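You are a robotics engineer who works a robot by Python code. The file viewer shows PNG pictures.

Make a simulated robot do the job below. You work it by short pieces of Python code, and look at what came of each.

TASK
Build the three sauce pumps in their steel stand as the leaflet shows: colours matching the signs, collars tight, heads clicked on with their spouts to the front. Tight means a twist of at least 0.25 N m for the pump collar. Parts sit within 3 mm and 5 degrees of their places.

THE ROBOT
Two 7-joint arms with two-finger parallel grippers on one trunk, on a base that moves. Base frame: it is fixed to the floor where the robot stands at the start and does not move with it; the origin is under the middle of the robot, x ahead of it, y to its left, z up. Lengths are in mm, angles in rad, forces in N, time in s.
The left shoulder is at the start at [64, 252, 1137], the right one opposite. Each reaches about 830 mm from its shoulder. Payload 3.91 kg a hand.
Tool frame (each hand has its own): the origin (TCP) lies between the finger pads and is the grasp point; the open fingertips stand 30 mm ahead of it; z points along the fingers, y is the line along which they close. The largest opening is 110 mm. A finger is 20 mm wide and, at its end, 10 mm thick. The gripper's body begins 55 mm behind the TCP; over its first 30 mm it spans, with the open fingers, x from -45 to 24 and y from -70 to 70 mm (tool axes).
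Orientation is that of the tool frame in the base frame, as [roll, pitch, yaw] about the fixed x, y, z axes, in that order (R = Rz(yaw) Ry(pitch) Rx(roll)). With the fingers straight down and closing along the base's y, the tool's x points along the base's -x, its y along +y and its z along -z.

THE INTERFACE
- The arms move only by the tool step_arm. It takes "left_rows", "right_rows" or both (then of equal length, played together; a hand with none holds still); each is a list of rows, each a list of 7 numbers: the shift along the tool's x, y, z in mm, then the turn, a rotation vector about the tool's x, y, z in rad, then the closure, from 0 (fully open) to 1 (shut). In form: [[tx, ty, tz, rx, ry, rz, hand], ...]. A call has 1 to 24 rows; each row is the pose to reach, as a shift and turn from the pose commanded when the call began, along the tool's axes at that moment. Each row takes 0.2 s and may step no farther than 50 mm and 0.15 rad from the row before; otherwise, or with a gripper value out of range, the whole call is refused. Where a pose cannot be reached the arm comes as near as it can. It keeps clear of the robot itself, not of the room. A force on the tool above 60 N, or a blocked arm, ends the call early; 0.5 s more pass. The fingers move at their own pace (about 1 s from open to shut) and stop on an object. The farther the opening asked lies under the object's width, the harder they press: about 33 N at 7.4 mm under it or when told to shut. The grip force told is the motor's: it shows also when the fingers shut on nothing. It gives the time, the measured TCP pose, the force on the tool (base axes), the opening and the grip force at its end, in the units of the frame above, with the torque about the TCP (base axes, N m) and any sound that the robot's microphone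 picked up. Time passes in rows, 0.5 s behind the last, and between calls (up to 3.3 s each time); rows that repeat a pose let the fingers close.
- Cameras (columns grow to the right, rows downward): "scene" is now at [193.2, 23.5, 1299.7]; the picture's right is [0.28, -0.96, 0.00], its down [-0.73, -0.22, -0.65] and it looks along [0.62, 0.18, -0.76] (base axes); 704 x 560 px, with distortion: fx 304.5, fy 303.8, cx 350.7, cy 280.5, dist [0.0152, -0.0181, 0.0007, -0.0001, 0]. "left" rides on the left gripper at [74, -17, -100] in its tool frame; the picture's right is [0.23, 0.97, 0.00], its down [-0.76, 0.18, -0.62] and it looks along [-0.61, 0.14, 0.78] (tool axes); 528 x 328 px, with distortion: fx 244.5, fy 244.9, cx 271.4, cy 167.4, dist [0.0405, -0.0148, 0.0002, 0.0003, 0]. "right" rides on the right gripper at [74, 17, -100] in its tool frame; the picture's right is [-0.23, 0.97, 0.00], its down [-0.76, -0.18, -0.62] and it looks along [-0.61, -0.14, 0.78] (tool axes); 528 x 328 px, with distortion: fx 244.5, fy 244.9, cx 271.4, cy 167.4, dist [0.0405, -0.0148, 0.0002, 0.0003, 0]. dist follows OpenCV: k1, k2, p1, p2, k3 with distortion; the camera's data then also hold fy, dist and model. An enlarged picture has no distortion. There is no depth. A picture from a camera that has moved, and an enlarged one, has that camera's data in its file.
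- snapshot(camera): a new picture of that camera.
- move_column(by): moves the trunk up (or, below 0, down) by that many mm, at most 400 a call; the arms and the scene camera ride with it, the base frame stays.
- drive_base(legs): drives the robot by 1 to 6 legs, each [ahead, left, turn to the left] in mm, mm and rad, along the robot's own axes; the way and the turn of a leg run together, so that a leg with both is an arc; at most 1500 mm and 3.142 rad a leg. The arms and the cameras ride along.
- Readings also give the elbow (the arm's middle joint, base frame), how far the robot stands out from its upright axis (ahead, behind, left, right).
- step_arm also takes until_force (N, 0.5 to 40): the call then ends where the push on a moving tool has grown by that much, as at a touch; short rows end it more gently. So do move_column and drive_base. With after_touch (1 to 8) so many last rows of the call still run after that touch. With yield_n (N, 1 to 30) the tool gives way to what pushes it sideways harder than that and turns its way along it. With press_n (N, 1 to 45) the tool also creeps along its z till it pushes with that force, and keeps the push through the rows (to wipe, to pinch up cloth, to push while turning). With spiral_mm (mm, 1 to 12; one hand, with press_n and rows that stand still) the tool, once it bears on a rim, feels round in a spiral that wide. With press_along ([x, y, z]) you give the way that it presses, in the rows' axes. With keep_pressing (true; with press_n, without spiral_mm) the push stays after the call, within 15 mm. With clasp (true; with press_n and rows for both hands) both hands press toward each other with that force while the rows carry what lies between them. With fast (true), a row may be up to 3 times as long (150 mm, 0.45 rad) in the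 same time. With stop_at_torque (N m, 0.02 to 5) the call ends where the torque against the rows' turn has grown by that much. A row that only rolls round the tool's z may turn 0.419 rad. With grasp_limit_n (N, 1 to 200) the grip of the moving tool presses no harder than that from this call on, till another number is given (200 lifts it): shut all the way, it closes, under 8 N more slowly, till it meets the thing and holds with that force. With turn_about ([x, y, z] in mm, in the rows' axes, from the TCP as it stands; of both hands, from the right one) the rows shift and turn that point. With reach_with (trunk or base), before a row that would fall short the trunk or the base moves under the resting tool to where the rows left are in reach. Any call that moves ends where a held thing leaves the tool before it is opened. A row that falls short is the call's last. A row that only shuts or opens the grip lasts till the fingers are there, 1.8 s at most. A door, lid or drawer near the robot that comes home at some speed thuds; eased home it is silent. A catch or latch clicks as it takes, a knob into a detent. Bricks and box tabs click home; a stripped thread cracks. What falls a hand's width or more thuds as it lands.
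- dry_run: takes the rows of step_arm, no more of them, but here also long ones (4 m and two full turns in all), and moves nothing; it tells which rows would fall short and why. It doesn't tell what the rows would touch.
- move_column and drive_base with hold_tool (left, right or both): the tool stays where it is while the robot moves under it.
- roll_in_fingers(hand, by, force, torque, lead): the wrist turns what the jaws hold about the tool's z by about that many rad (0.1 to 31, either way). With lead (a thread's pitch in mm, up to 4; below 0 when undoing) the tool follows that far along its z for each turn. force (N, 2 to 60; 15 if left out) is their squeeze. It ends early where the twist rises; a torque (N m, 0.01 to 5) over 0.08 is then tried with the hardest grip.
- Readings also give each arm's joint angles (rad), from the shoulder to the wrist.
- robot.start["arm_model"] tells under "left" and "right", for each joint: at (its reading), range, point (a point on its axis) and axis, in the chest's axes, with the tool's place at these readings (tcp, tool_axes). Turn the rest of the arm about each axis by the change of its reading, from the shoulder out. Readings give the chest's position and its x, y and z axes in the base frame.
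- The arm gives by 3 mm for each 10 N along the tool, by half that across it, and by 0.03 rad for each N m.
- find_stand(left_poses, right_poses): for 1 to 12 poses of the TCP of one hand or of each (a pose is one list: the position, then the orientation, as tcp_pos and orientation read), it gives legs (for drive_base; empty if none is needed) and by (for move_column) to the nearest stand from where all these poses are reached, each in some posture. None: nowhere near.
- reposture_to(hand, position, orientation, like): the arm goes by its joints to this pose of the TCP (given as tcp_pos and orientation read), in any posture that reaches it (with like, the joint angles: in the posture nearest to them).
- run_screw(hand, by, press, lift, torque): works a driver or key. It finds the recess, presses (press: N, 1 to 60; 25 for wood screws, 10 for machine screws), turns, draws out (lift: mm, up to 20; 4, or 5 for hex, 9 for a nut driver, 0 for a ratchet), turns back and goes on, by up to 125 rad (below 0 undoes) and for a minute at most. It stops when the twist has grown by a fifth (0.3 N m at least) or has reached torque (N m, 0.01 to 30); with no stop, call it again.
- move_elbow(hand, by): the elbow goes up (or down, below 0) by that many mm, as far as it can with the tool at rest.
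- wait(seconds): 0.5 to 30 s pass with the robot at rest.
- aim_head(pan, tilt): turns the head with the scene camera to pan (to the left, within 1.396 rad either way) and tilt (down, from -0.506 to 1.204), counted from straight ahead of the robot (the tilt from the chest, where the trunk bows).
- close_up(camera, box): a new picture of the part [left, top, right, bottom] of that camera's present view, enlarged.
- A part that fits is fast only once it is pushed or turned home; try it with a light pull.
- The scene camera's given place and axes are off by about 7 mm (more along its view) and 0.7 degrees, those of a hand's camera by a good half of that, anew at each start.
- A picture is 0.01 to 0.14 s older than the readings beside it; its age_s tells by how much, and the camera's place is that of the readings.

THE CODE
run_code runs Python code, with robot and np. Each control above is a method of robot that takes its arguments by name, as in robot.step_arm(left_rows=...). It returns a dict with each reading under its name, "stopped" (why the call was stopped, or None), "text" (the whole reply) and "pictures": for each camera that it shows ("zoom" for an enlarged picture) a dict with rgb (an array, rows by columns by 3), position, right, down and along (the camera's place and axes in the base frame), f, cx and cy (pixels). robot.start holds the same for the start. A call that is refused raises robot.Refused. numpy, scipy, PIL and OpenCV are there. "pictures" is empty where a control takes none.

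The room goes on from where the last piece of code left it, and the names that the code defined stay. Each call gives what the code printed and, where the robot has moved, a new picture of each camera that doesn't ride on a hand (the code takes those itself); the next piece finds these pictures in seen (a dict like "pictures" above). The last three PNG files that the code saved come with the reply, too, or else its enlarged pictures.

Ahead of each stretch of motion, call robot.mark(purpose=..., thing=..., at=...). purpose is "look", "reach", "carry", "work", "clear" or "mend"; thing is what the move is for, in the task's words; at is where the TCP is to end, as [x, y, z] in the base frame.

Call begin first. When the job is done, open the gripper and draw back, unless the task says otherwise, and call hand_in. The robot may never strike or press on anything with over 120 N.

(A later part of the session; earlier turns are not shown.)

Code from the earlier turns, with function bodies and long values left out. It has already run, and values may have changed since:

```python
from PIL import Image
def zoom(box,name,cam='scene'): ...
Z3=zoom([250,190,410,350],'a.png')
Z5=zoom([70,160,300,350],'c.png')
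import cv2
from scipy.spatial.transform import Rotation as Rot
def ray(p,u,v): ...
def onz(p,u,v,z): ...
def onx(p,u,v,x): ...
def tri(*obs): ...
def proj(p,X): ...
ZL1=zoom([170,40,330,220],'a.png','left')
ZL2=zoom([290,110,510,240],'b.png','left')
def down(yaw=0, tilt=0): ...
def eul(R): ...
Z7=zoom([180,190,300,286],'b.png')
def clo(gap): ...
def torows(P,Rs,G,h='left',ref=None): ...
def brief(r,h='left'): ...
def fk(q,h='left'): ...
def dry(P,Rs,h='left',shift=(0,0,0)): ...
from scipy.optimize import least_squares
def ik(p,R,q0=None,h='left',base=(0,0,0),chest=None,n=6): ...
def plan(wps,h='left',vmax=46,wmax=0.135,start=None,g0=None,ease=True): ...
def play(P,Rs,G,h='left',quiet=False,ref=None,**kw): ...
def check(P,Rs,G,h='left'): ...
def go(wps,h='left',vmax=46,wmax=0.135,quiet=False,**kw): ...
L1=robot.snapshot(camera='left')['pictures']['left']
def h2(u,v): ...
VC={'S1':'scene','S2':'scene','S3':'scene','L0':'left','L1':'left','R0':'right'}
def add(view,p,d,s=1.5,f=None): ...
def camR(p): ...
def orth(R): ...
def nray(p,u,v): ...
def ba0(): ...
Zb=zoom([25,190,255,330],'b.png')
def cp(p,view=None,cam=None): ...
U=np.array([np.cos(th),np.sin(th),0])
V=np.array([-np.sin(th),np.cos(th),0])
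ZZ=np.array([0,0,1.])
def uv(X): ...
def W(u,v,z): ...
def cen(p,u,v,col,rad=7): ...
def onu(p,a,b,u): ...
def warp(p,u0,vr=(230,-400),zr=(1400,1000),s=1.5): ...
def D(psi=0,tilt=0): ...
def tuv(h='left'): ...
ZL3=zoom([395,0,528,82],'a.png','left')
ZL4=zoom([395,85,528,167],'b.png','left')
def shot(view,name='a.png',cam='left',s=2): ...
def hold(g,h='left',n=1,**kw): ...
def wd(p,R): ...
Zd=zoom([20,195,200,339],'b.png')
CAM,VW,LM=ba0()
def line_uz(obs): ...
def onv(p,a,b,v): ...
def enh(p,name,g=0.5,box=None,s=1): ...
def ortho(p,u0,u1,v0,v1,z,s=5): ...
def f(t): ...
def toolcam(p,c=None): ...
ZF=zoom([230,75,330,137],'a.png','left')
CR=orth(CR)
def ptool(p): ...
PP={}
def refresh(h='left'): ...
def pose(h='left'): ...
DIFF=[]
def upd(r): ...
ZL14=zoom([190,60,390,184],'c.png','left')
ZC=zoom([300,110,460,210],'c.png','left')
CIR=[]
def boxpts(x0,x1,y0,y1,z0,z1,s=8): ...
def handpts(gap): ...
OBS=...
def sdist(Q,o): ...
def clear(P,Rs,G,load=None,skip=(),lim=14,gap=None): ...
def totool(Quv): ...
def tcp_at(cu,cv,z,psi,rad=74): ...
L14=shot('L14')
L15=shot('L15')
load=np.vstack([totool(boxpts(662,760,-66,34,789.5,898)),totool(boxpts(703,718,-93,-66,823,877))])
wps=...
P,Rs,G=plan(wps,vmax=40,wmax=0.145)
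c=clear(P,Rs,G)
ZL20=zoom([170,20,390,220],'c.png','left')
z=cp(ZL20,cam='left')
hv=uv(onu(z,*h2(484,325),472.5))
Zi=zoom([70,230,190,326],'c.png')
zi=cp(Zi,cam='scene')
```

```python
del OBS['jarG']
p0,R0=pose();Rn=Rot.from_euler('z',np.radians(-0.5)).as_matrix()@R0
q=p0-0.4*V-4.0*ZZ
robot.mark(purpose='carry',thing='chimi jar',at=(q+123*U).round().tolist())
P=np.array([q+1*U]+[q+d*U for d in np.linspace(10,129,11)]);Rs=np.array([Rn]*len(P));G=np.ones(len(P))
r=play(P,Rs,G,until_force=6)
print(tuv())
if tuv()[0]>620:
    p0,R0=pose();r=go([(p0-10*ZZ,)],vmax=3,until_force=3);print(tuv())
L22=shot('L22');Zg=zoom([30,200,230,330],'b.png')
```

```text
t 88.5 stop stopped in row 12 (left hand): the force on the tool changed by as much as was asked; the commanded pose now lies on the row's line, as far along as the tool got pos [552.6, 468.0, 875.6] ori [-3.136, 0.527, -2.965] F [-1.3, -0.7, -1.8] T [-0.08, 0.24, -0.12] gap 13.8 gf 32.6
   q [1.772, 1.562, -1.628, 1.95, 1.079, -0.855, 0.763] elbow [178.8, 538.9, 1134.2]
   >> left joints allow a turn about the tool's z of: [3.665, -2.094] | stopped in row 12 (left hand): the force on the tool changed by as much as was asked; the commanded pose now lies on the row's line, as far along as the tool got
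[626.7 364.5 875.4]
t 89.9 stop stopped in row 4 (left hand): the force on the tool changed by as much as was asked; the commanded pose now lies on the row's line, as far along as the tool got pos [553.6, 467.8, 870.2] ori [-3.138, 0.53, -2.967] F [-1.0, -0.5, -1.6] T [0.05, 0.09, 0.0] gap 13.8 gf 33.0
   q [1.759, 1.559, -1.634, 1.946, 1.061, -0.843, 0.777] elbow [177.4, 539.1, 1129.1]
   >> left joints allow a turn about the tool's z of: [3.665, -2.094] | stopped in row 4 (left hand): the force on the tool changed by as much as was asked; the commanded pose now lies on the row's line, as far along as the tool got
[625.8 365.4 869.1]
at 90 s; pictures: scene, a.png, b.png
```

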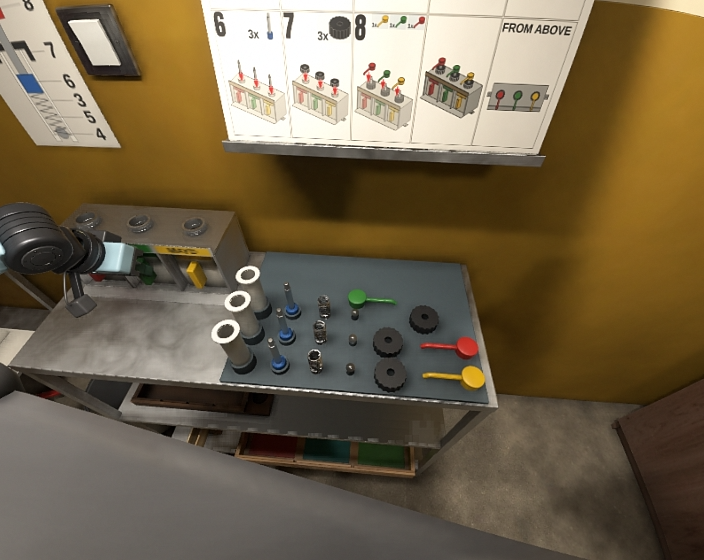

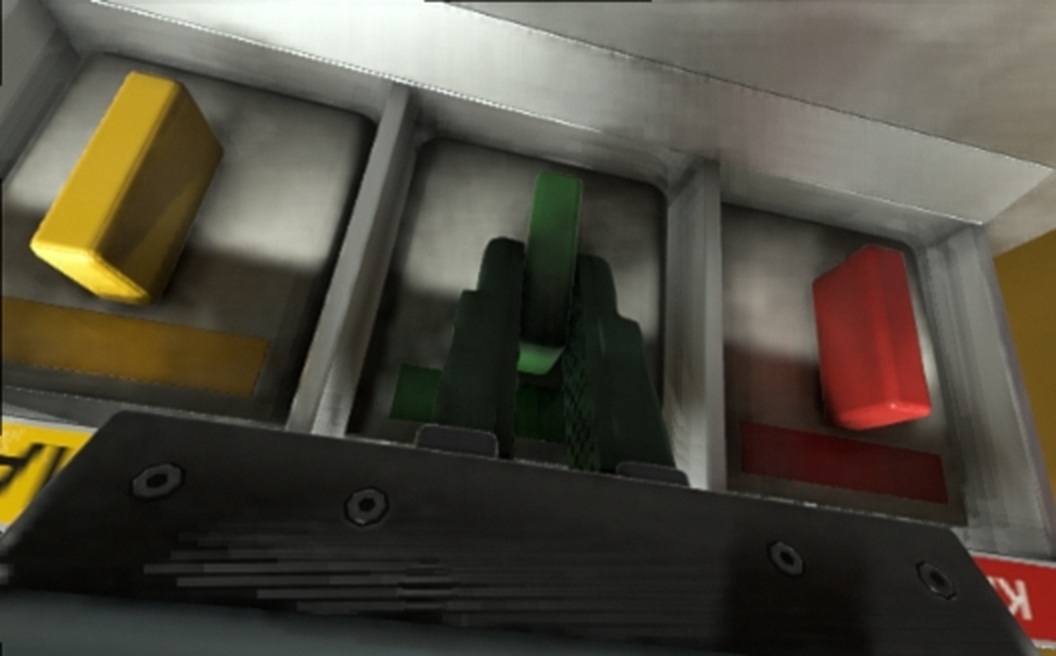

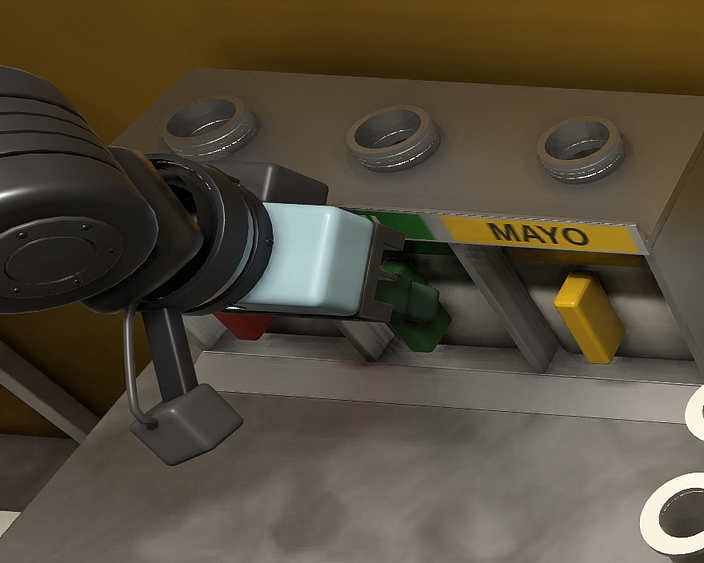

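```python
print(np.mean(DIFF,0).round(2),np.std(DIFF,0).round(2),len(DIFF))
l=cp(L22,cam='left')
for u in (651,653,655): print(u,[uv(onu(l,*h2(*q),u)).tolist() for q in [(742,423),(942,455),(948,503),(269,340),(256,397),(403,366),(391,417)]])
OBS['handles']=('b',626,640,245,485,820,880)
robot.mark(purpose='clear',thing='chimi jar',at=W(595,365,905).round().tolist())
r=hold(clo(34))
wps=[(W(597,365,905),None,clo(36)),(W(540,270,975),D(0,15),clo(50)),(W(495,150,985),D(0,2),clo(62)),(W(486,128,968),D(0,0),clo(62))]
P,Rs,G=plan(wps,vmax=44);c=clear(P,Rs,G);print(c,check(P,Rs,G),len(P))
robot.mark(purpose='reach',thing='pump cylinder',at=W(486,128,968).round().tolist())
r=play(P,Rs,G)
print(tuv());L23=shot('L23')
```

```text
[ 0.48 -0.06 -0.34] [0.9  0.72 0.75] 31
651 [[651.0, 434.8, 875.3], [651.0, 505.6, 874.3], [651.0, 504.5, 889.5], [651.0, 293.8, 874.7], [651.0, 295.5, 890.5], [651.0, 329.9, 875.7], [651.0, 329.9, 890.4]]
653 [[653.0, 436.0, 874.8], [653.0, 507.8, 873.7], [653.0, 506.8, 889.1], [653.0, 293.0, 874.2], [653.0, 294.7, 890.2], [653.0, 329.6, 875.2], [653.0, 329.7, 890.1]]
655 [[655.0, 437.3, 874.2], [655.0, 510.1, 873.2], [655.0, 509.0, 888.8], [655.0, 292.2, 873.6], [655.0, 294.0, 889.8], [655.0, 329.3, 874.6], [655.0, 329.4, 889.7]]
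t 90.4 stop None pos [552.6, 468.3, 870.4] ori [-3.138, 0.53, -2.967] F [-0.8, 0.6, 0.3] T [-0.01, -0.01, 0.0] gap 33.7 gf 0.1
   q [1.759, 1.559, -1.634, 1.944, 1.065, -0.841, 0.773] elbow [178.5, 541.6, 1131.3]
   >> left joints allow a turn about the tool's z of: [3.665, -2.094]
({('finger', 'stand'): (-6.7, 0), ('finger', 'handles'): (-7.0, 0)}, 'wrist dist', 310, 392) every row is in reach 9
t 92.8 stop None pos [453.4, 212.5, 969.6] ori [3.14, -0.004, -2.977] F [0.3, -0.2, 0.7] T [-0.04, 0.0, -0.01] gap 64.3 gf 0.1
   q [1.93, 1.094, -1.396, 2.33, 1.6, -1.669, 1.398] elbow [326.0, 488.9, 1128.4]
   >> left joints allow a turn about the tool's z of: [4.363, -1.571]
[484.5 129.5 968.3]
at 93 s; pictures: scene, a.png
```

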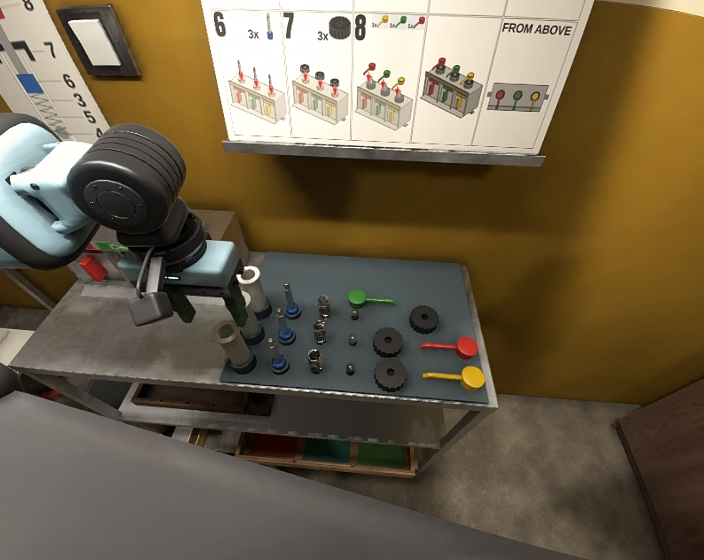

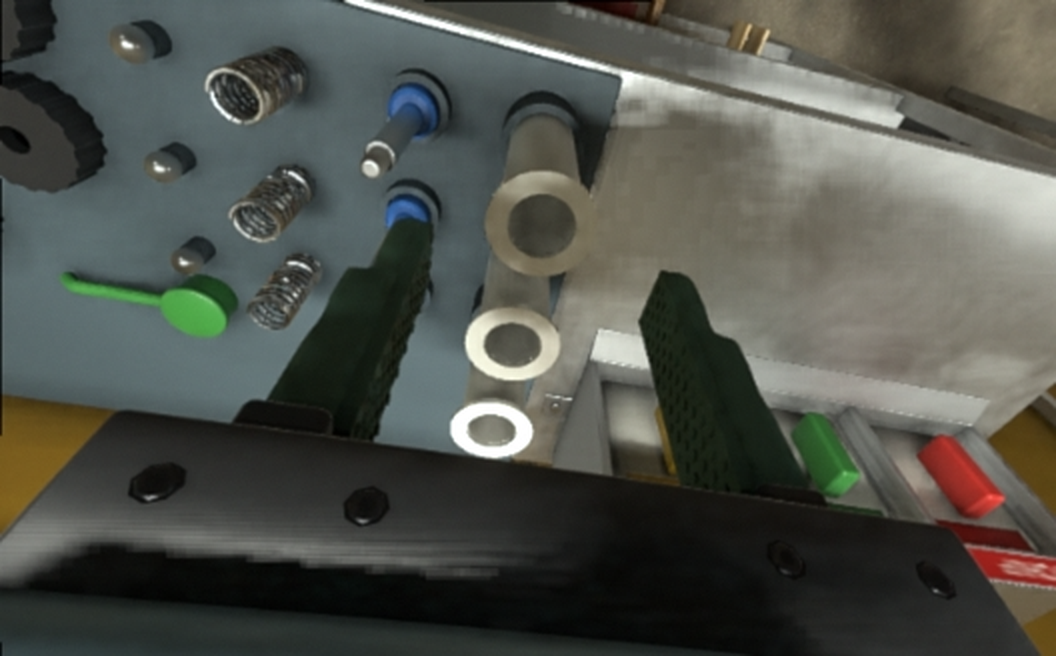

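```python
from scipy.ndimage import map_coordinates, gaussian_filter
def zoomat(X,rad,cam='left',name=None,minw=88):
    base=PP['pic'] if cam=='left' else robot.snapshot(camera=cam)['pictures'][cam]
    p=cp(base,cam=cam);c=proj(p,X)[0];d=np.linalg.norm(np.array(X)-p['position'])
    H,Wd=base['rgb'].shape[:2];hh=max(1.15*rad*p['f']/d*1.15,minw*H/Wd/2);hw=hh*Wd/H
    box=[max(0,c[0]-hw),max(0,c[1]-hh),min(Wd,c[0]+hw),min(H,c[1]+hh)]
    z=robot.close_up(camera=cam,box=[int(round(b)) for b in box])['pictures']['zoom']
    if name: Image.fromarray(z['rgb']).save(name)
    return z
def circ(c,r,n=120,ax=None):
    t=np.linspace(0,2*np.pi,n,endpoint=False);e1,e2=(U,V) if ax is None else ax
    return np.array(c)+r*(np.cos(t)[:,None]*e1+np.sin(t)[:,None]*e2)
def grads(p,s=1.2):
    im=np.log(p['rgb'].astype(float)+12)
    return [np.stack([gaussian_filter(im[...,k],s,order=o) for k in range(3)],-1) for o in((0,1),(1,0))]
def gnorm(g,q,n):
    v=0
    for k in range(3):
        v=v+(map_coordinates(g[0][...,k],[q[...,1],q[...,0]],order=1,cval=0)*n[...,0]+map_coordinates(g[1][...,k],[q[...,1],q[...,0]],order=1,cval=0)*n[...,1])**2
    return np.sqrt(v/3)
def pn(p,c,r,n=120):
    q=proj(p,circ(c,r,n));t=np.roll(q,-1,0)-np.roll(q,1,0);nn=np.c_[t[:,1],-t[:,0]];return q,nn/np.linalg.norm(nn,axis=1)[:,None]
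def fitrings(p,c,rs,search=4,dr=0.0,arc=None,win=3.0,draw=None,freer=True,sig=1.2):
    """p corrected picture; concentric level circles at height c[2]. returns centre, radii, edge pixels"""
    g=grads(p,sig);c=np.array(c,float);rs=list(rs);H,Wd=p['rgb'].shape[:2]
    t=np.arange(120)*3.0;mask=[np.ones(120,bool) if arc is None or arc[i] is None else arc[i](t) for i in range(len(rs))]
    def score(cc,rr):
        return sum(np.sqrt(gnorm(g,*pn(p,cc,r))[m]).sum() for r,m in zip(rr,mask))
    if search>0:
        for st,rg in ((0.5,search),(0.15,0.45)):
            c=max((c+a*U+b*V for a in np.arange(-rg,rg+1e-6,st) for b in np.arange(-rg,rg+1e-6,st)),key=lambda x:score(x,rs))
            if dr>0:
                for i in range(len(rs)): rs[i]=max(rs[i]+np.arange(-dr,dr+1e-6,0.15),key=lambda r:np.sqrt(gnorm(g,*pn(p,c,r))[mask[i]]).sum())
    for it,w in enumerate((win*1.5,win)):
        E=[]
        for r,m in zip(rs,mask):
            q,n=pn(p,c,r);s=np.arange(-w,w+.01,0.25);Q=q[:,None]+s[None,:,None]*n[:,None];v=gnorm(g,Q,np.broadcast_to(n[:,None],Q.shape))
            k=v.argmax(1);e=Q[np.arange(len(k)),k];vm=v.max(1)
            ok=m&(k>0)&(k<len(s)-1)&(e[:,0]>3)&(e[:,1]>3)&(e[:,0]<Wd-4)&(e[:,1]<H-4)&(vm>0.012);E.append(e[ok])
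        R=camR(p);o=np.array(p['position']);Xs=[]
        for e in E:
            d=nray(p,e[:,0],e[:,1])@R.T;Xs.append(o+d*((c[2]-o[2])/d[:,2])[:,None])
        def f(x): return np.concatenate([np.hypot(X[:,0]-x[0],X[:,1]-x[1])-(x[2+i] if freer else rs[i]) for i,X in enumerate(Xs)]+[0.01*(x[2:]-rs)])
        o_=least_squares(f,np.r_[c[:2],rs],loss='cauchy',f_scale=0.12);c[:2]=o_.x[:2]
        if freer: rs=list(o_.x[2:])
    rms=float(np.median(np.abs(o_.fun)))
    if draw is not None:
        im=(255*(p['rgb']/max(60,np.percentile(p['rgb'],99.5))).clip(0,1)**0.75).astype(np.uint8).copy()
        for r in rs:
            for a,b in proj(p,circ(c,r,40)): cv2.circle(im,(int(round(a)),int(round(b))),1,(255,0,0),-1)
        for e in E:
            for a,b in e: im[int(round(b)),int(round(a))]=(0,255,0)
        draw.append(im)
    return c,np.array(rs),E,rms
def sheet(ims,name='a.png',cols=2):
    h=max(i.shape[0] for i in ims);w=max(i.shape[1] for i in ims);rows=-(-len(ims)//cols);S=np.zeros((rows*h,cols*w,3),np.uint8)
    for k,i in enumerate(ims): S[k//cols*h:k//cols*h+i.shape[0],k%cols*w:k%cols*w+i.shape[1]]=i
    Image.fromarray(S).save(name)
dr=[]
for i,u in enumerate((485.5,541.7,598)):
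    z=zoomat(W(u,128,904.5),23);CIR.append(('L23',z,['cyl%d'%i]))
    c,rs,E,rms=fitrings(cp(z,cam='left'),W(u,128,904.5),[20.3,12.5],dr=1.2,draw=dr);print(uv(c),rs.round(2),rms)
dr.append(zoomat(W(486,63,845),50)['rgb']);dr.append(zoomat(W(486,1,825),35)['rgb']);dr.append(zoomat(W(486,-61,800),18)['rgb'])
sheet(dr)
```

```text
[485.6 128.9 904.5] [20.08 12.36] 0.04608408632904215
[541.7 128.7 904.5] [20.12 12.35] 0.04745985710163936
[597.9 128.5 904.5] [20.17 12.35] 0.05095841593727446
at 93 s; pictures: a.png
```

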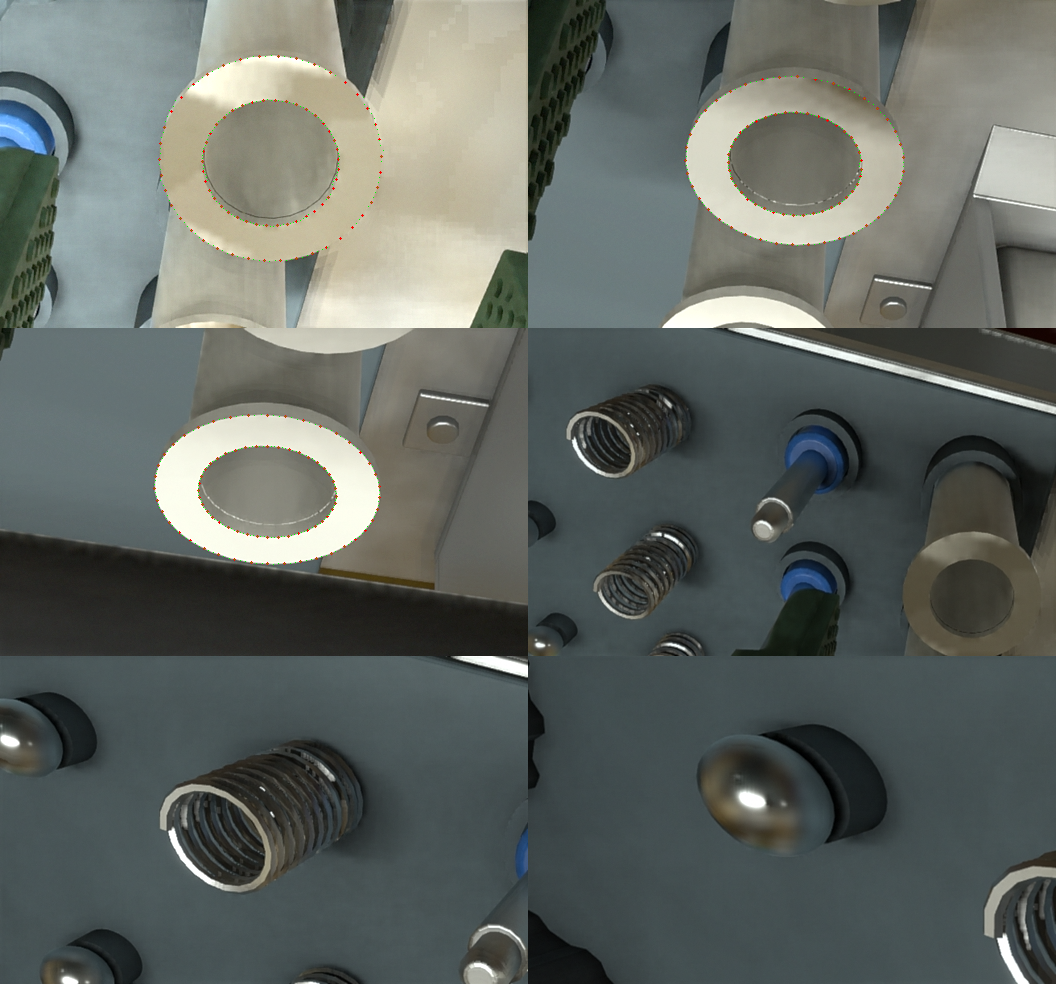

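```python
INIT={'cyl0':W(485.6,128.7,904.5),'cyl1':W(541.7,128.5,904.5),'cyl2':W(598,128.3,904.5),'nY':W(697,256.5,928),'nG':W(697,363.5,928),'nR':W(697,470,928)}
VC.update(S7='scene',S8='scene');VC['L15']='left'
SS=robot.snapshot(camera='scene')['pictures']['scene']
cand=[('L0',ZL1,['cyl0','cyl1','cyl2','nY']),('L0',ZL2,['nY','nR']),('L2',ZL3,['cyl2','cyl1']),('L2',ZL4,['nY','nG']),('L8',ZL14,['cyl2']),('L9',ZC,['cyl2']),('L14',L14,['cyl0']),('L15',L15,['cyl0']),
 ('S2',Z3,['cyl0','cyl1','cyl2']),('S2',Z7,['nY','cyl1','cyl2']),('S2',Z5,['nR']),('S3',Zb,['nR','nG','nY','cyl0']),('S4',Zd,['nR','nG']),('S7',Zg,['nR','nG','nY'])]+CIR
RING=[];dr=[]
for view,p,names in cand:
    for n in names:
        q=cp(p,view if view in VW else None,cam=VC[view]);rs=[20.1,12.35] if n[0]=='c' else [20.6,16.3]
        c,rs,E,rms=fitrings(q,INIT[n],rs,search=5,dr=0.6,draw=dr,win=2.0 if 'dist' in p else 3.0,sig=0.8 if 'dist' in p else 1.2)
        x=proj(q,c)[0];hw=int(np.ptp(proj(q,circ(c,24)),axis=0).max()/2)+2;im=np.pad(dr[-1],((400,400),(400,400),(0,0)))[int(x[1])+400-hw:int(x[1])+400+hw,int(x[0])+400-hw:int(x[0])+400+hw]
        dr[-1]=cv2.resize(im,(200,200),interpolation=cv2.INTER_AREA) if im.size else np.zeros((200,200,3),np.uint8);cv2.putText(dr[-1],str(len(RING)),(2,14),0,0.5,(255,255,0))
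        print(len(RING),view,n,uv(c),rs.round(2),round(rms,2),[len(e) for e in E]);RING.append([view,p,n,E])
sheet(dr,'a.png',7)
ZF1=zoom([300,120,430,255],'b.png','left');Image.fromarray(ZF1['rgb']).resize((1056,656),Image.LANCZOS).save('b.png');enh(ZF1,'b.png',0.6,s=2)
ZF2=zoom([120,95,250,230],'c.png','left');enh(ZF2,'c.png',0.6,s=2)
```

```text
0 L0 cyl0 [485.5 128.  904.5] [20.43 12.07] 0.19 [120, 120]
1 L0 cyl1 [541.9 127.6 904.5] [20.56 12.06] 0.22 [120, 120]
2 L0 cyl2 [598.3 127.3 904.5] [20.54 11.93] 0.25 [120, 120]
3 L0 nY [696.  254.5 928. ] [16.42 16.43] 0.26 [120, 120]
4 L0 nY [696.5 254.7 928. ] [16.54 16.53] 0.21 [120, 120]
5 L0 nR [697.  469.1 928. ] [16.57 16.53] 0.21 [116, 116]
6 L2 cyl2 [597.5 125.6 904.5] [20.2  12.31] 0.08 [120, 120]
7 L2 cyl1 [541.2 126.2 904.5] [20.16 12.39] 0.07 [103, 120]
8 L2 nY [694.9 252.5 928. ] [20.68 16.58] 0.12 [90, 114]
9 L2 nG [695.4 358.6 928. ] [20.55 16.43] 0.14 [40, 86]
10 L8 cyl2 [595.7 127.1 904.5] [19.68 12.13] 0.06 [120, 112]
11 L9 cyl2 [593.4 125.2 904.5] [19.75 12.53] 0.14 [69, 60]
12 L14 cyl0 [488.8 135.4 904.5] [20.1  11.87] 0.11 [44, 68]
Traceback (most recent call last):
  File "code74", line 11, in <module>
    c,rs,E,rms=fitrings(q,INIT[n],rs,search=5,dr=0.6,draw=dr,win=2.0 if 'dist' in p else 3.0,sig=0.8 if 'dist' in p else 1.2)
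               ~~~~~~~~^^^^^^^^^^^^^^^^^^^^^^^^^^^^^^^^^^^^^^^^^^^^^^^^^^^^^^^^^^^^^^^^^^^^^^^^^^^^^^^^^^^^^^^^^^^^^^^^^^^^^^
  File "code73", line 43, in fitrings
    d=nray(p,e[:,0],e[:,1])@R.T;Xs.append(o+d*((c[2]-o[2])/d[:,2])[:,None])
      ~~~~^^^^^^^^^^^^^^^^^
  File "code17", line 26, in nray
    xy=cv2.undistortPoints(np.stack([np.atleast_1d(u),np.atleast_1d(v)],1).astype(float)[:,None],K,np.array(p['dist'],float))[:,0]
       ~~~~~~~~~~~~~~~~~~~^^^^^^^^^^^^^^^^^^^^^^^^^^^^^^^^^^^^^^^^^^^^^^^^^^^^^^^^^^^^^^^^^^^^^^^^^^^^^^^^^^^^^^^^^^^^^^^^^^^
cv2.error: OpenCV(4.12.0) /io/opencv/modules/calib3d/src/undistort.dispatch.cpp:347: error: (-215:Assertion failed) CV_IS_MAT(_src) && CV_IS_MAT(_dst) && (_src->rows == 1 || _src->cols == 1) && (_dst->rows == 1 || _dst->cols == 1) && _src->cols + _src->rows - 1 == _dst->rows + _dst->cols - 1 && (CV_MAT_TYPE(_src->type) == CV_32FC2 || CV_MAT_TYPE(_src->type) == CV_64FC2) && (CV_MAT_TYPE(_dst->type) == CV_32FC2 || CV_MAT_TYPE(_dst->type) == CV_64FC2) in function 'cvUndistortPointsInternal'
at 93 s; pictures: none, as the robot has not moved
```

```python
cand=[c for c in cand if c[1] is not L15 and c[1] is not L14]
RING=[];dr=[]
for view,p,names in cand:
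    for n in names:
        q=cp(p,view if view in VW else None,cam=VC[view]);best=None
        for dz in ((0,) if view not in('L9','L8') else (0,-0.7,-1.4,-2.1)):
            d=[];rs=[20.1,12.35] if n[0]=='c' else [20.6,16.45]
            c,rs,E,rms=fitrings(q,INIT[n]+dz*ZZ,rs,search=6,dr=0.3,draw=d,win=3.0)
            if best is None or rms<best[3]: best=(c,rs,E,rms,d[0])
        c,rs,E,rms,im=best
        if abs(rs[0]-rs[1])<2: E[0]=E[0][:0]
        x=proj(q,c)[0];hw=int(np.ptp(proj(q,circ(c,24)),axis=0).max()/2)+2;im=np.pad(im,((500,500),(500,500),(0,0)))[max(0,int(x[1])+500-hw):int(x[1])+500+hw,max(0,int(x[0])+500-hw):int(x[0])+500+hw]
        im=cv2.resize(im,(200,200),interpolation=cv2.INTER_AREA);cv2.putText(im,str(len(RING)),(2,14),0,0.5,(255,255,0));dr.append(im)
        print(len(RING),view,n,uv(c),rs.round(2),round(rms,2),[len(e) for e in E]);RING.append([view,p,n,E])
sheet(dr,'a.png',7)
ZF1=zoom([300,120,430,255],'b.png','left');enh(ZF1,'b.png',0.6,s=2)
ZF2=zoom([120,95,250,230],'c.png','left');enh(ZF2,'c.png',0.6,s=2)
```

```text
0 L0 cyl0 [485.5 128.  904.5] [20.43 12.07] 0.19 [120, 120]
1 L0 cyl1 [541.9 127.6 904.5] [20.56 12.06] 0.22 [120, 120]
2 L0 cyl2 [598.3 127.3 904.5] [20.54 11.93] 0.25 [120, 120]
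3 L0 nY [696.  254.5 928. ] [16.42 16.43] 0.26 [0, 120]
4 L0 nY [696.5 254.7 928. ] [16.54 16.53] 0.21 [0, 120]
5 L0 nR [697.  469.1 928. ] [16.57 16.53] 0.21 [0, 116]
6 L2 cyl2 [597.5 125.6 904.5] [20.2  12.31] 0.08 [120, 120]
7 L2 cyl1 [541.2 126.2 904.5] [20.16 12.39] 0.07 [103, 120]
8 L2 nY [694.9 252.5 928. ] [20.68 16.58] 0.12 [90, 114]
9 L2 nG [695.4 358.6 928. ] [20.55 16.43] 0.14 [40, 86]
10 L8 cyl2 [595.7 127.1 904.5] [19.68 12.13] 0.06 [120, 112]
11 L9 cyl2 [595.1 127.2 903.8] [19.22 11.9 ] 0.05 [117, 114]
12 S2 cyl0 [484.1 128.3 904.5] [20.28 12.46] 0.1 [120, 120]
13 S2 cyl1 [540.7 128.  904.5] [20.28 12.47] 0.11 [120, 120]
14 S2 cyl2 [597.3 127.6 904.5] [20.3  12.46] 0.14 [120, 120]
15 S2 nY [695.5 255.  928. ] [20.79 16.8 ] 0.1 [116, 120]
16 S2 cyl1 [540.7 127.8 904.5] [20.34 12.49] 0.08 [120, 120]
17 S2 cyl2 [597.3 127.4 904.5] [20.32 12.46] 0.08 [120, 120]
18 S2 nR [696.6 469.7 928. ] [20.66 16.66] 0.18 [46, 115]
19 S3 nR [696.6 469.  928. ] [20.7  16.66] 0.14 [61, 114]
20 S3 nG [696.1 362.  928. ] [20.77 16.74] 0.14 [78, 112]
21 S3 nY [695.6 254.8 928. ] [20.76 16.74] 0.15 [73, 120]
22 S3 cyl0 [484.5 128.1 904.5] [20.28 12.48] 0.11 [120, 120]
23 S4 nR [697.8 469.7 928. ] [20.83 16.75] 0.13 [95, 120]
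24 S4 nG [697.2 362.5 928. ] [20.83 16.8 ] 0.12 [105, 120]
25 S7 nR [697.7 469.5 928. ] [20.7  16.75] 0.12 [71, 120]
26 S7 nG [697.1 362.3 928. ] [20.81 16.78] 0.11 [92, 116]
27 S7 nY [696.6 255.  928. ] [20.79 16.81] 0.12 [87, 120]
28 L10 nY [693.8 253.4 928. ] [20.5  16.51] 0.06 [114, 120]
29 L15 nY [697.9 257.2 928. ] [20.7  16.68] 0.03 [43, 40]
30 L23 cyl0 [485.6 128.9 904.5] [20.08 12.36] 0.05 [103, 110]
31 L23 cyl1 [541.7 128.7 904.5] [20.12 12.35] 0.05 [119, 120]
32 L23 cyl2 [597.9 128.5 904.5] [20.17 12.35] 0.05 [120, 120]
at 93 s; pictures: a.png, b.png, c.png
```

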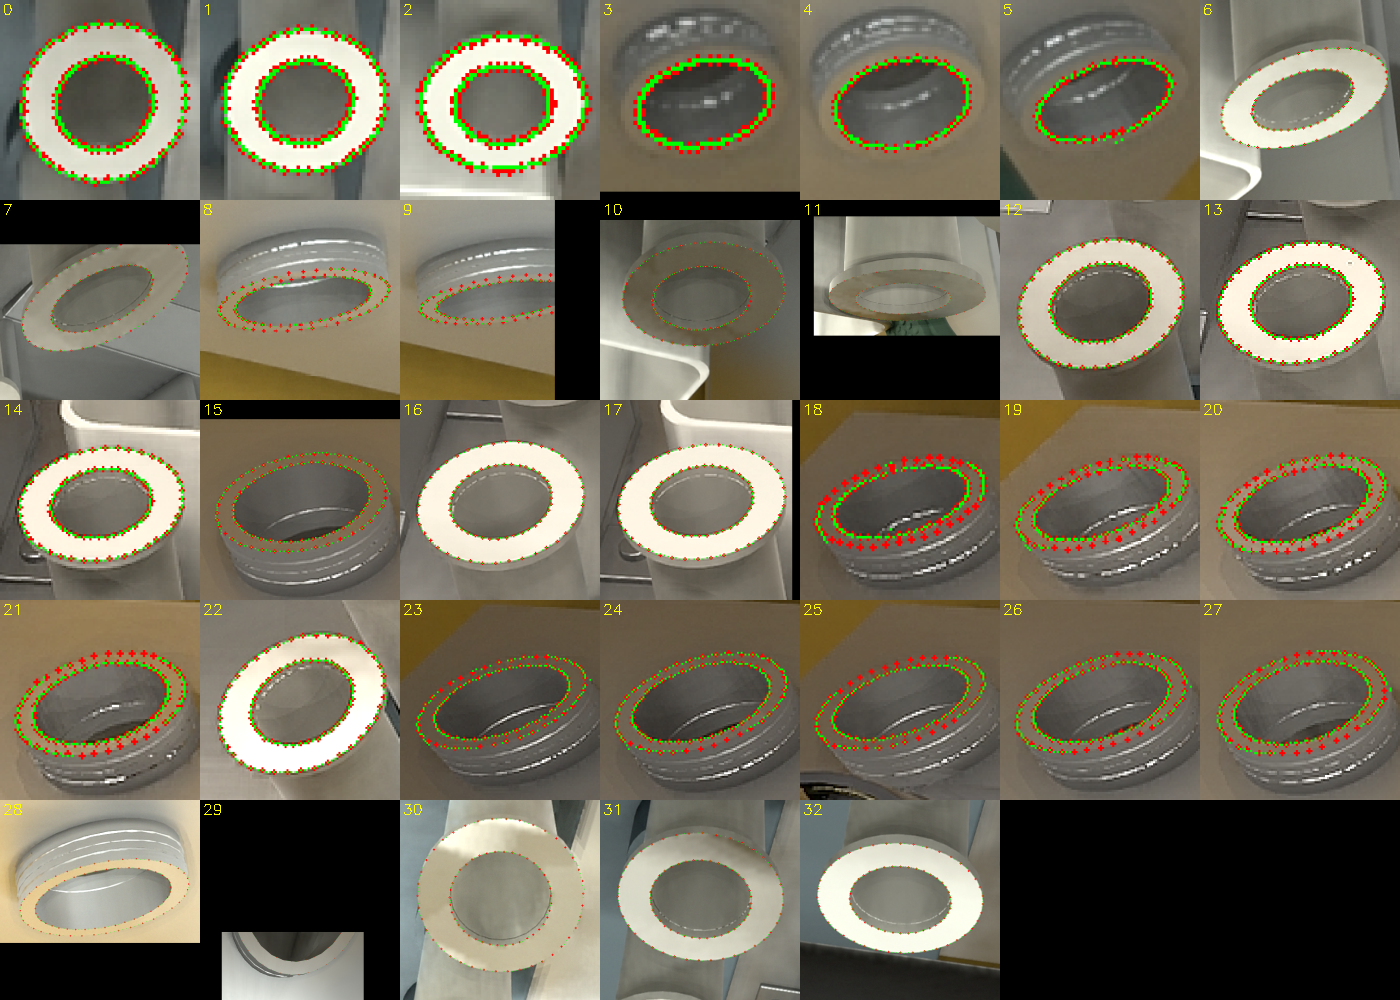

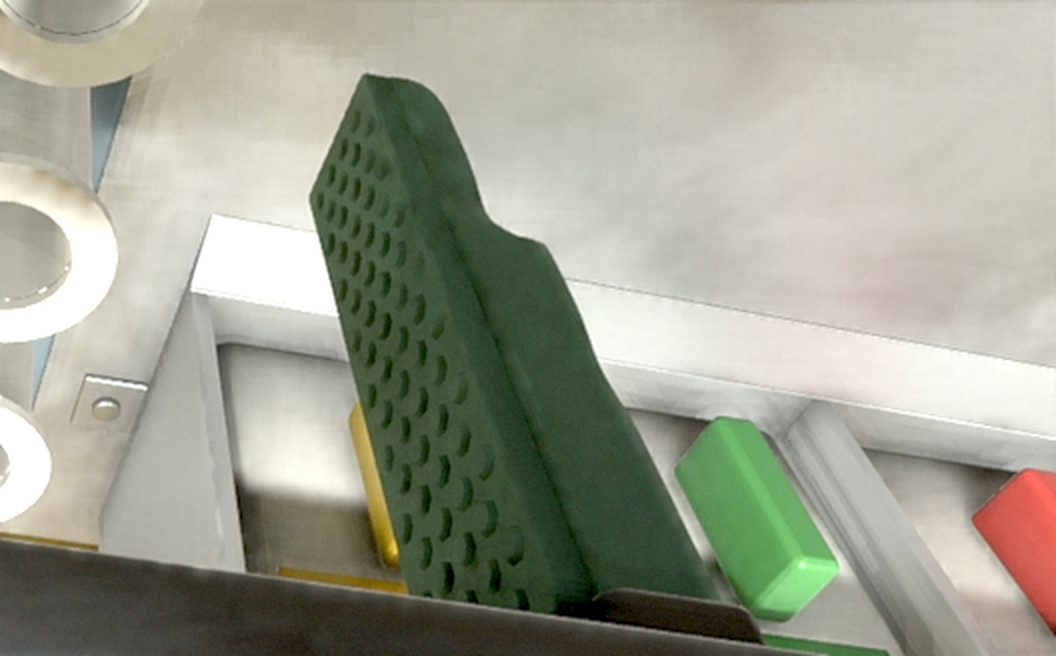

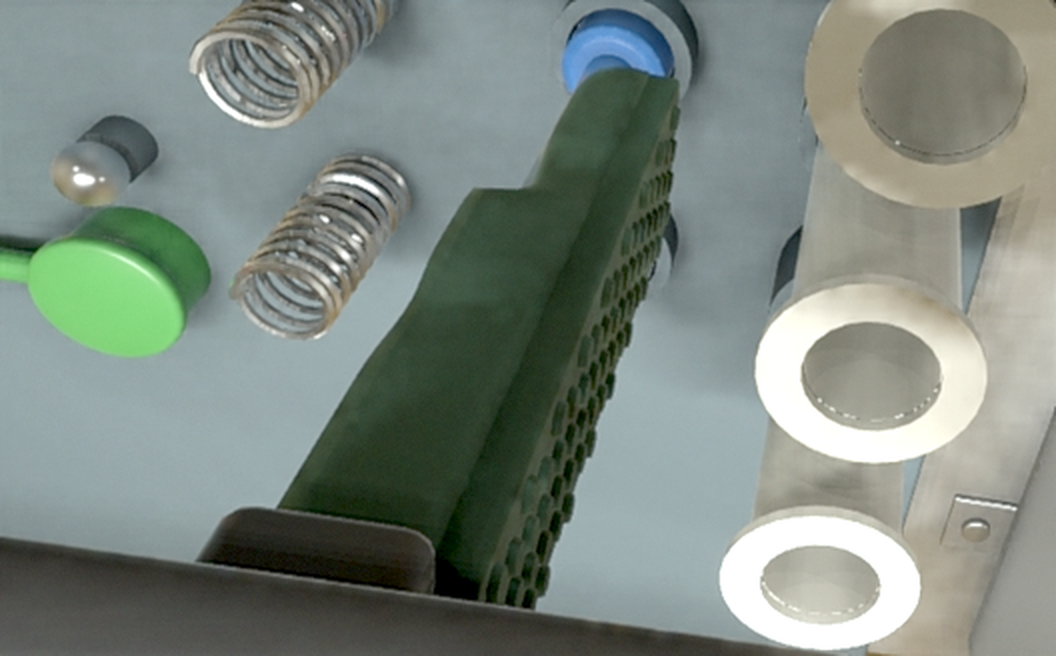

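```python
CT=np.array([73.55,-17,-99.65]);camT=CT.copy()
FING=[(ZF1,h2(364,73),1,1,64.3,1.0),(ZF1,h2(309,198),-1,1,64.3,1.0),(ZF2,h2(680,79),1,-1,64.3,1.0),(ZF,h2(341,482),1,-1,13.8,1.5),(ZF,h2(616,541),1,1,13.8,1.5),(L1,h2(347,207),1,-1,109.8,0.6),(L1,h2(735,286),1,1,109.8,0.6),(L1,h2(707,333),-1,1,109.8,0.6)]
def ba1(verbose=True):
    names=sorted({r[2] for r in RING});views=sorted({r[0] for r in RING});cams=['scene','left']
    pre=[]
    for view,p,n,E in RING:
        for k,e in enumerate(E):
            if len(e)<10: continue
            e=e[::max(1,len(e)//20)];pre.append((views.index(view),cams.index(VC[view]),names.index(n),(0 if n[0]=='c' else 2)+k,orth(camR(p)),np.array(p['position'],float),nray(p,e[:,0],e[:,1]),p['f']))
    sc=np.array([[4,4,6,.008,.008,.008],[2.5,2.5,3.5,.005,.005,.005]]);sv=np.array([.6,.6,.6,.002,.002,.002]);nv=len(views);nn=len(names)
    def un(x): return x[:12].reshape(2,6)*sc,x[12:12+6*nv].reshape(-1,6)*sv,x[12+6*nv:12+6*nv+3*nn].reshape(-1,3),x[-7:-3],x[-3:]
    def f(x):
        c,v,X,rad,fg=un(x);res=[]
        Rv={(i,j):Rot.from_rotvec(c[j,3:]+v[i,3:]).as_matrix() for i,j in {(a[0],a[1]) for a in pre}}
        for i,j,k,ir,R,o,n,fo in pre:
            o2=o+R@(c[j,:3]+v[i,:3]);d=n@(R@Rv[i,j]).T;s=(X[k,2]-o2[2])/d[:,2];Q=o2+d*s[:,None]
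            sig=np.hypot(0.15,0.9*s.mean()/fo)/max(0.35,abs(d[0,2])/np.linalg.norm(d[0]))**.5
            res.append((np.hypot(*(Q-X[k])[:,:2].T)-rad[ir])/sig)
        for g in('cyl','n'):
            z=np.array([X[i,2] for i,n in enumerate(names) if n.startswith(g)]);res.append((z-z.mean())/0.1)
        Rm=CR@Rot.from_rotvec(c[1,3:]).as_matrix();om=CT+CR@c[1,:3]
        for p,px,sx,sy,gap,s in FING:
            q=Rm.T@(np.array([sx*fg[0],sy*(gap/2+fg[1]),fg[2]])-om);n=nray(p,*px)[0];res.append((q[:2]/q[2]-n[:2])*p['f']/s)
        res.append((fg-[9.8,0.5,29.7])/[0.5,0.6,1.0])
        return np.r_[np.concatenate(res),x[:12+6*nv]]
    x0=np.r_[CAM['scene']/sc[0],CAM['left']/sc[1],np.zeros(6*nv),np.array([INIT[n] for n in names]).ravel(),20.15,12.35,20.7,16.7,9.8,.5,29.7]
    o=least_squares(f,x0,loss='soft_l1');c,v,X,rad,fg=un(o.x)
    cov=np.linalg.pinv(o.jac.T@o.jac);sd=np.sqrt(np.diag(cov))
    if verbose:
        print('cost',o.cost,len(o.fun));print(c.round(4));print('sd left',(sd[6:12]*sc[1]).round(4));print('radii',rad.round(2),'finger',fg.round(2))
        for n,w in zip(views,v): print(n,w[:3].round(1),(w[3:]*1000).round(1))
        for n,w in zip(names,X): print(n,uv(w))
        print('finger res',o.fun[-(12+6*nv)-3-2*len(FING):-(12+6*nv)-3].round(1))
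    CAM['scene'],CAM['left']=c;VW.clear();VW.update(zip(views,v));INIT.update(zip(names,X));return rad
RAD=ba1()
```

```text
cost 93.59776983502212 1444
[[ 1.3083e+00  3.0059e+00 -2.2220e-01 -2.7000e-03  6.7000e-03 -3.3000e-03]
 [-2.4230e-01 -3.4197e+00  3.7978e+00  1.8000e-03 -1.0000e-04  1.7000e-03]]
sd left [0.3235 0.6392 0.7951 0.0015 0.0022 0.0016]
radii [20.37 12.5  20.86 16.8 ] finger [ 9.5   0.72 29.06]
L0 [0.7 0.1 0.2] [ 0.1  1.6 -1. ]
L10 [ 0.   0.1 -0.1] [-1.1  0.1  0.1]
L15 [ 0.  -0.1 -0.1] [ 0.1  0.  -0. ]
L2 [-0.2 -1.3  0.2] [1.4 0.2 0.4]
L23 [ 0.1  0.  -0.3] [ 0.9 -0.5  0.8]
L8 [ 0.1  0.3 -0.3] [-0.4  0.1 -0.1]
L9 [-0.5 -0.2  0.1] [-0.2 -0.5 -0.3]
S2 [ 0.3  0.2 -0.1] [ 0.4  0.2 -0.3]
S3 [-0.  0. -0.] [ 0.   0.1 -0.1]
S4 [-0.1 -0.   0. ] [-0.3  0.   0.1]
S7 [-0.1 -0.1  0.1] [-0.2 -0.   0.1]
cyl0 [487.3 129.8 900.9]
cyl1 [543.9 129.5 901. ]
cyl2 [600.8 129.2 900.9]
nG [698.6 364.7 925.6]
nR [699.2 472.5 925.7]
nY [697.9 256.8 925.7]
finger res [-0.1  0.1  0.1 -0.3 -0.1  0.6 -0.   0.5  0.7 -0.1  0.1 -1.7 -1.1 -0.8
 -0.7  0.9]
at 93 s; pictures: none, as the robot has not moved
```

```python
ZCY,ZN=901.0,925.7;RF,RB,RN,RNB=20.37,12.5,20.86,16.8
refresh()
def seering(X,rs,rad=None,name=None,search=4,dr=0.0,**k):
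    z=zoomat(X,rad or max(rs)+3);d=[];c,r_,E,rms=fitrings(cp(z,cam='left'),X,rs,search=search,dr=dr,draw=d,**k)
    if name: Image.fromarray(d[0]).save(name)
    print('ring',uv(c),r_.round(2),round(rms,2),[len(e) for e in E]);return c,z,E,d[0]
c,z,E,_=seering(INIT['cyl0'],[RF,RB])
robot.mark(purpose='reach',thing='pump cylinder',at=(c+22*ZZ).round().tolist())
r=go([(c+22*ZZ,D(0,0),clo(54))],vmax=22)
c2,z,E,im=seering(c,[RF,RB],name='a.png');print('offset in tool',((c2-pose()[0])@pose()[1]).round(2))
```

```text
ring [487.5 129.8 900.9] [20.31 12.49] 0.04 [106, 113]
t 94.0 stop None pos [458.3, 212.0, 921.5] ori [3.14, -0.004, -2.967] F [-0.1, 0.1, -0.4] T [0.01, -0.01, 0.0] gap 54.4 gf 0.2
   q [1.848, 1.094, -1.477, 2.311, 1.47, -1.58, 1.388] elbow [321.2, 489.5, 1113.4]
   >> left joints allow a turn about the tool's z of: [4.363, -1.571]
ring [487.1 129.9 900.9] [20.39 12.55] 0.05 [112, 115]
offset in tool [-0.04  0.09 21.71]
at 94 s; pictures: scene, a.png
```

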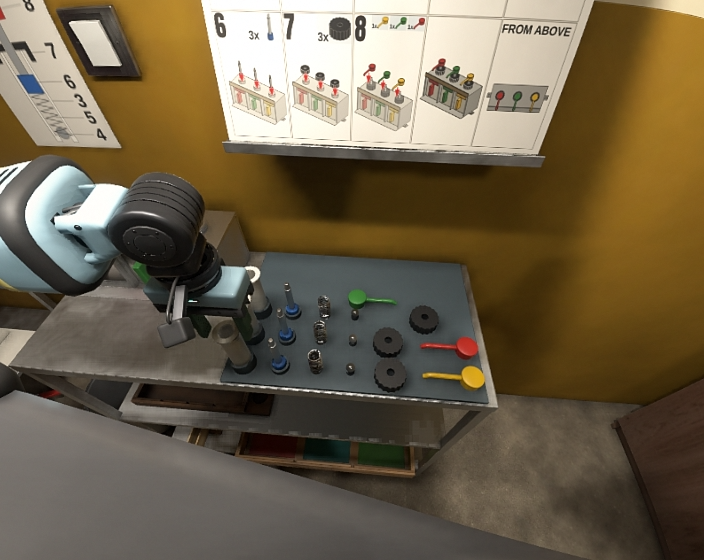

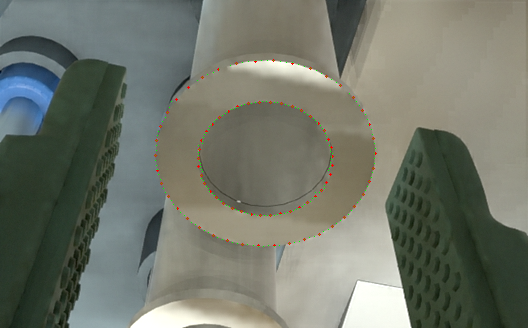

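```python
r=hold(1.0,grasp_limit_n=25)
c2,z,E,im=seering(c,[RF,RB],name='a.png');print('offset in tool',((c2-pose()[0])@pose()[1]).round(2))
Zs=zoom([45,0,150,84],'b.png');Zt=None
```

```text
t 95.0 stop None pos [458.1, 212.1, 921.5] ori [-3.137, -0.004, -2.968] F [-0.3, -0.3, -0.2] T [-0.01, 0.01, -0.02] gap 39.9 gf 22.4
   q [1.847, 1.098, -1.475, 2.313, 1.468, -1.574, 1.384] elbow [323.2, 488.6, 1110.8]
   >> left joints allow a turn about the tool's z of: [4.363, -1.571]
ring [487.4 130.6 900.9] [20.27 12.49] 0.05 [109, 117]
offset in tool [ 0.27 -0.09 20.99]
at 95 s; pictures: scene, a.png, b.png
```

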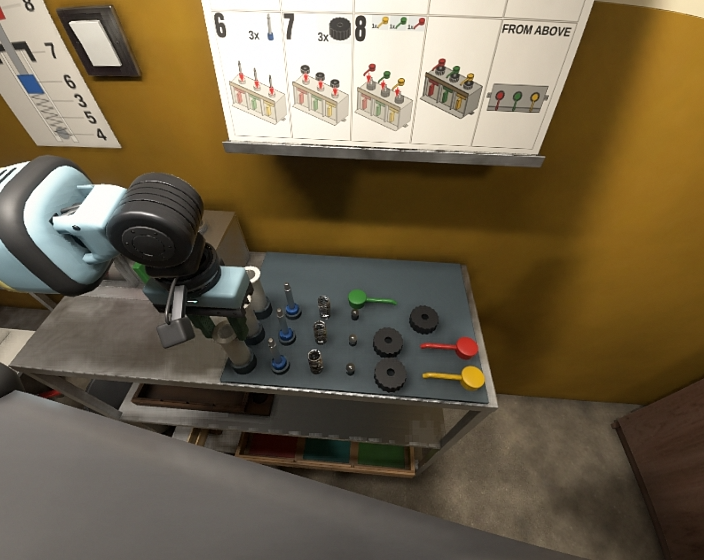

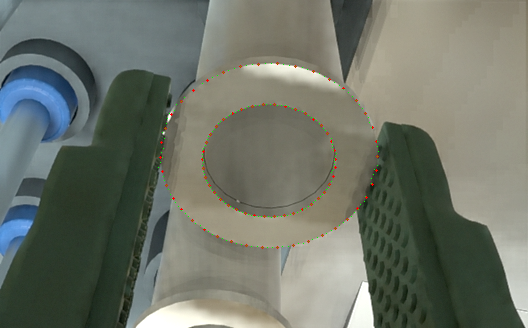

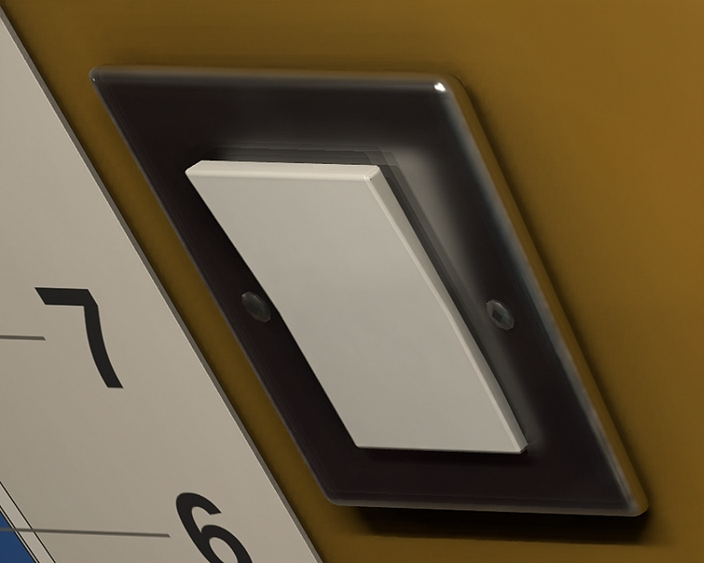

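```python
for i,n in enumerate(('nY','nG','nR')): OBS['neck%d'%i]=('c',*uv(INIT[n])[:2],21.5,900,927)
del OBS['cyl0'];OBS['hold0']=('c',487.3,129.8,21,780,808)
OBS['switch']=('b',768,790,268,375,1145,1240)
def cylpts(r,z0,z1):
    a=np.linspace(0,6.28,14);return np.array([[r*np.cos(t),r*np.sin(t),z] for t in a for z in np.linspace(z0,z1,max(2,int(abs(z1-z0)/10)))])
load=cylpts(16,22,138)
p0,R0=pose();tgt=INIT['nR']+(138+11)*ZZ
wps=[(p0+40*ZZ,),(W(505,215,1020),),(W(590,370,1082),),(tgt+8*ZZ-25*U-20*V,),(tgt,D(0,0))]
P,Rs,G=plan(wps,vmax=44);c=clear(P,Rs,G,load,gap=40);print(c,check(P,Rs,G),len(P))
```

```text
({('load', 'mat'): (2.5, 0), ('load', 'table'): (10.5, 0), ('load', 'hold0'): (-5.5, 0), ('load', 'neck2'): (9.7, 12)}, 'wrist dist', 311, 609) every row is in reach 13
at 95 s; pictures: scene
```

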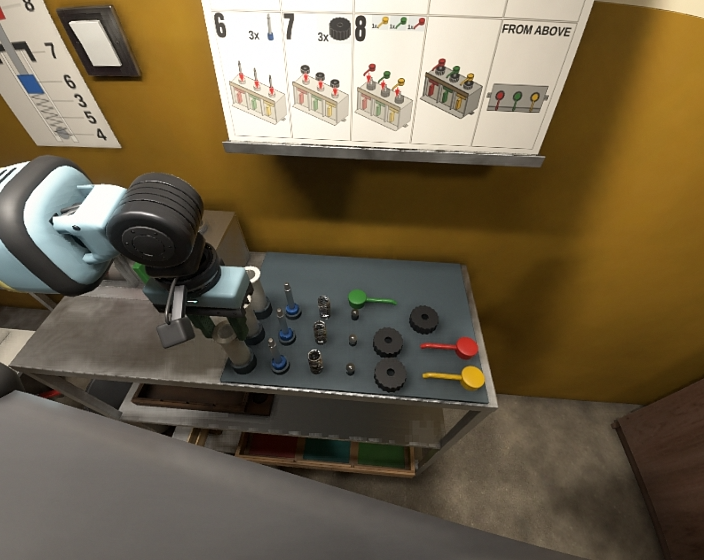

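```python
wps=[(p0+68*ZZ,),(W(510,220,1045),),(W(590,370,1084),),(tgt+8*ZZ-25*U-20*V,),(tgt,D(0,0))]
P,Rs,G=plan(wps,vmax=42);print([uv(p).round().tolist() for p in P[:4]])
robot.mark(purpose='carry',thing='pump cylinder',at=tgt.round().tolist())
r=play(P,Rs,G);print(tuv(),r['stands out'])
L24=shot('L24');z=zoomat(INIT['nR']+8*ZZ,32,name='b.png');Image.fromarray(z['rgb']).resize((1056,656),Image.LANCZOS).save('b.png')
zs=zoomat(INIT['nR']+25*ZZ,55,cam='scene',name='c.png')
```

```text
[[488.0, 131.0, 944.0], [488.0, 131.0, 983.0], [492.0, 149.0, 1014.0], [500.0, 184.0, 1031.0]]
t 98.3 stop None pos [606.4, 587.0, 1075.0] ori [-3.141, 0.001, -2.967] F [-0.5, 0.6, -0.1] T [0.02, 0.0, 0.02] gap 39.9 gf 21.8
   q [2.176, 1.068, -1.332, 0.836, 1.372, -1.888, -0.082] elbow [328.8, 484.9, 1175.4]
   >> left joints allow a turn about the tool's z of: [2.793, -3.142]
[ 698.9  473.7 1075.1] [570.0, 289.0, 691.0, 653.0]
at 98 s; pictures: scene, a.png, b.png, c.png
```

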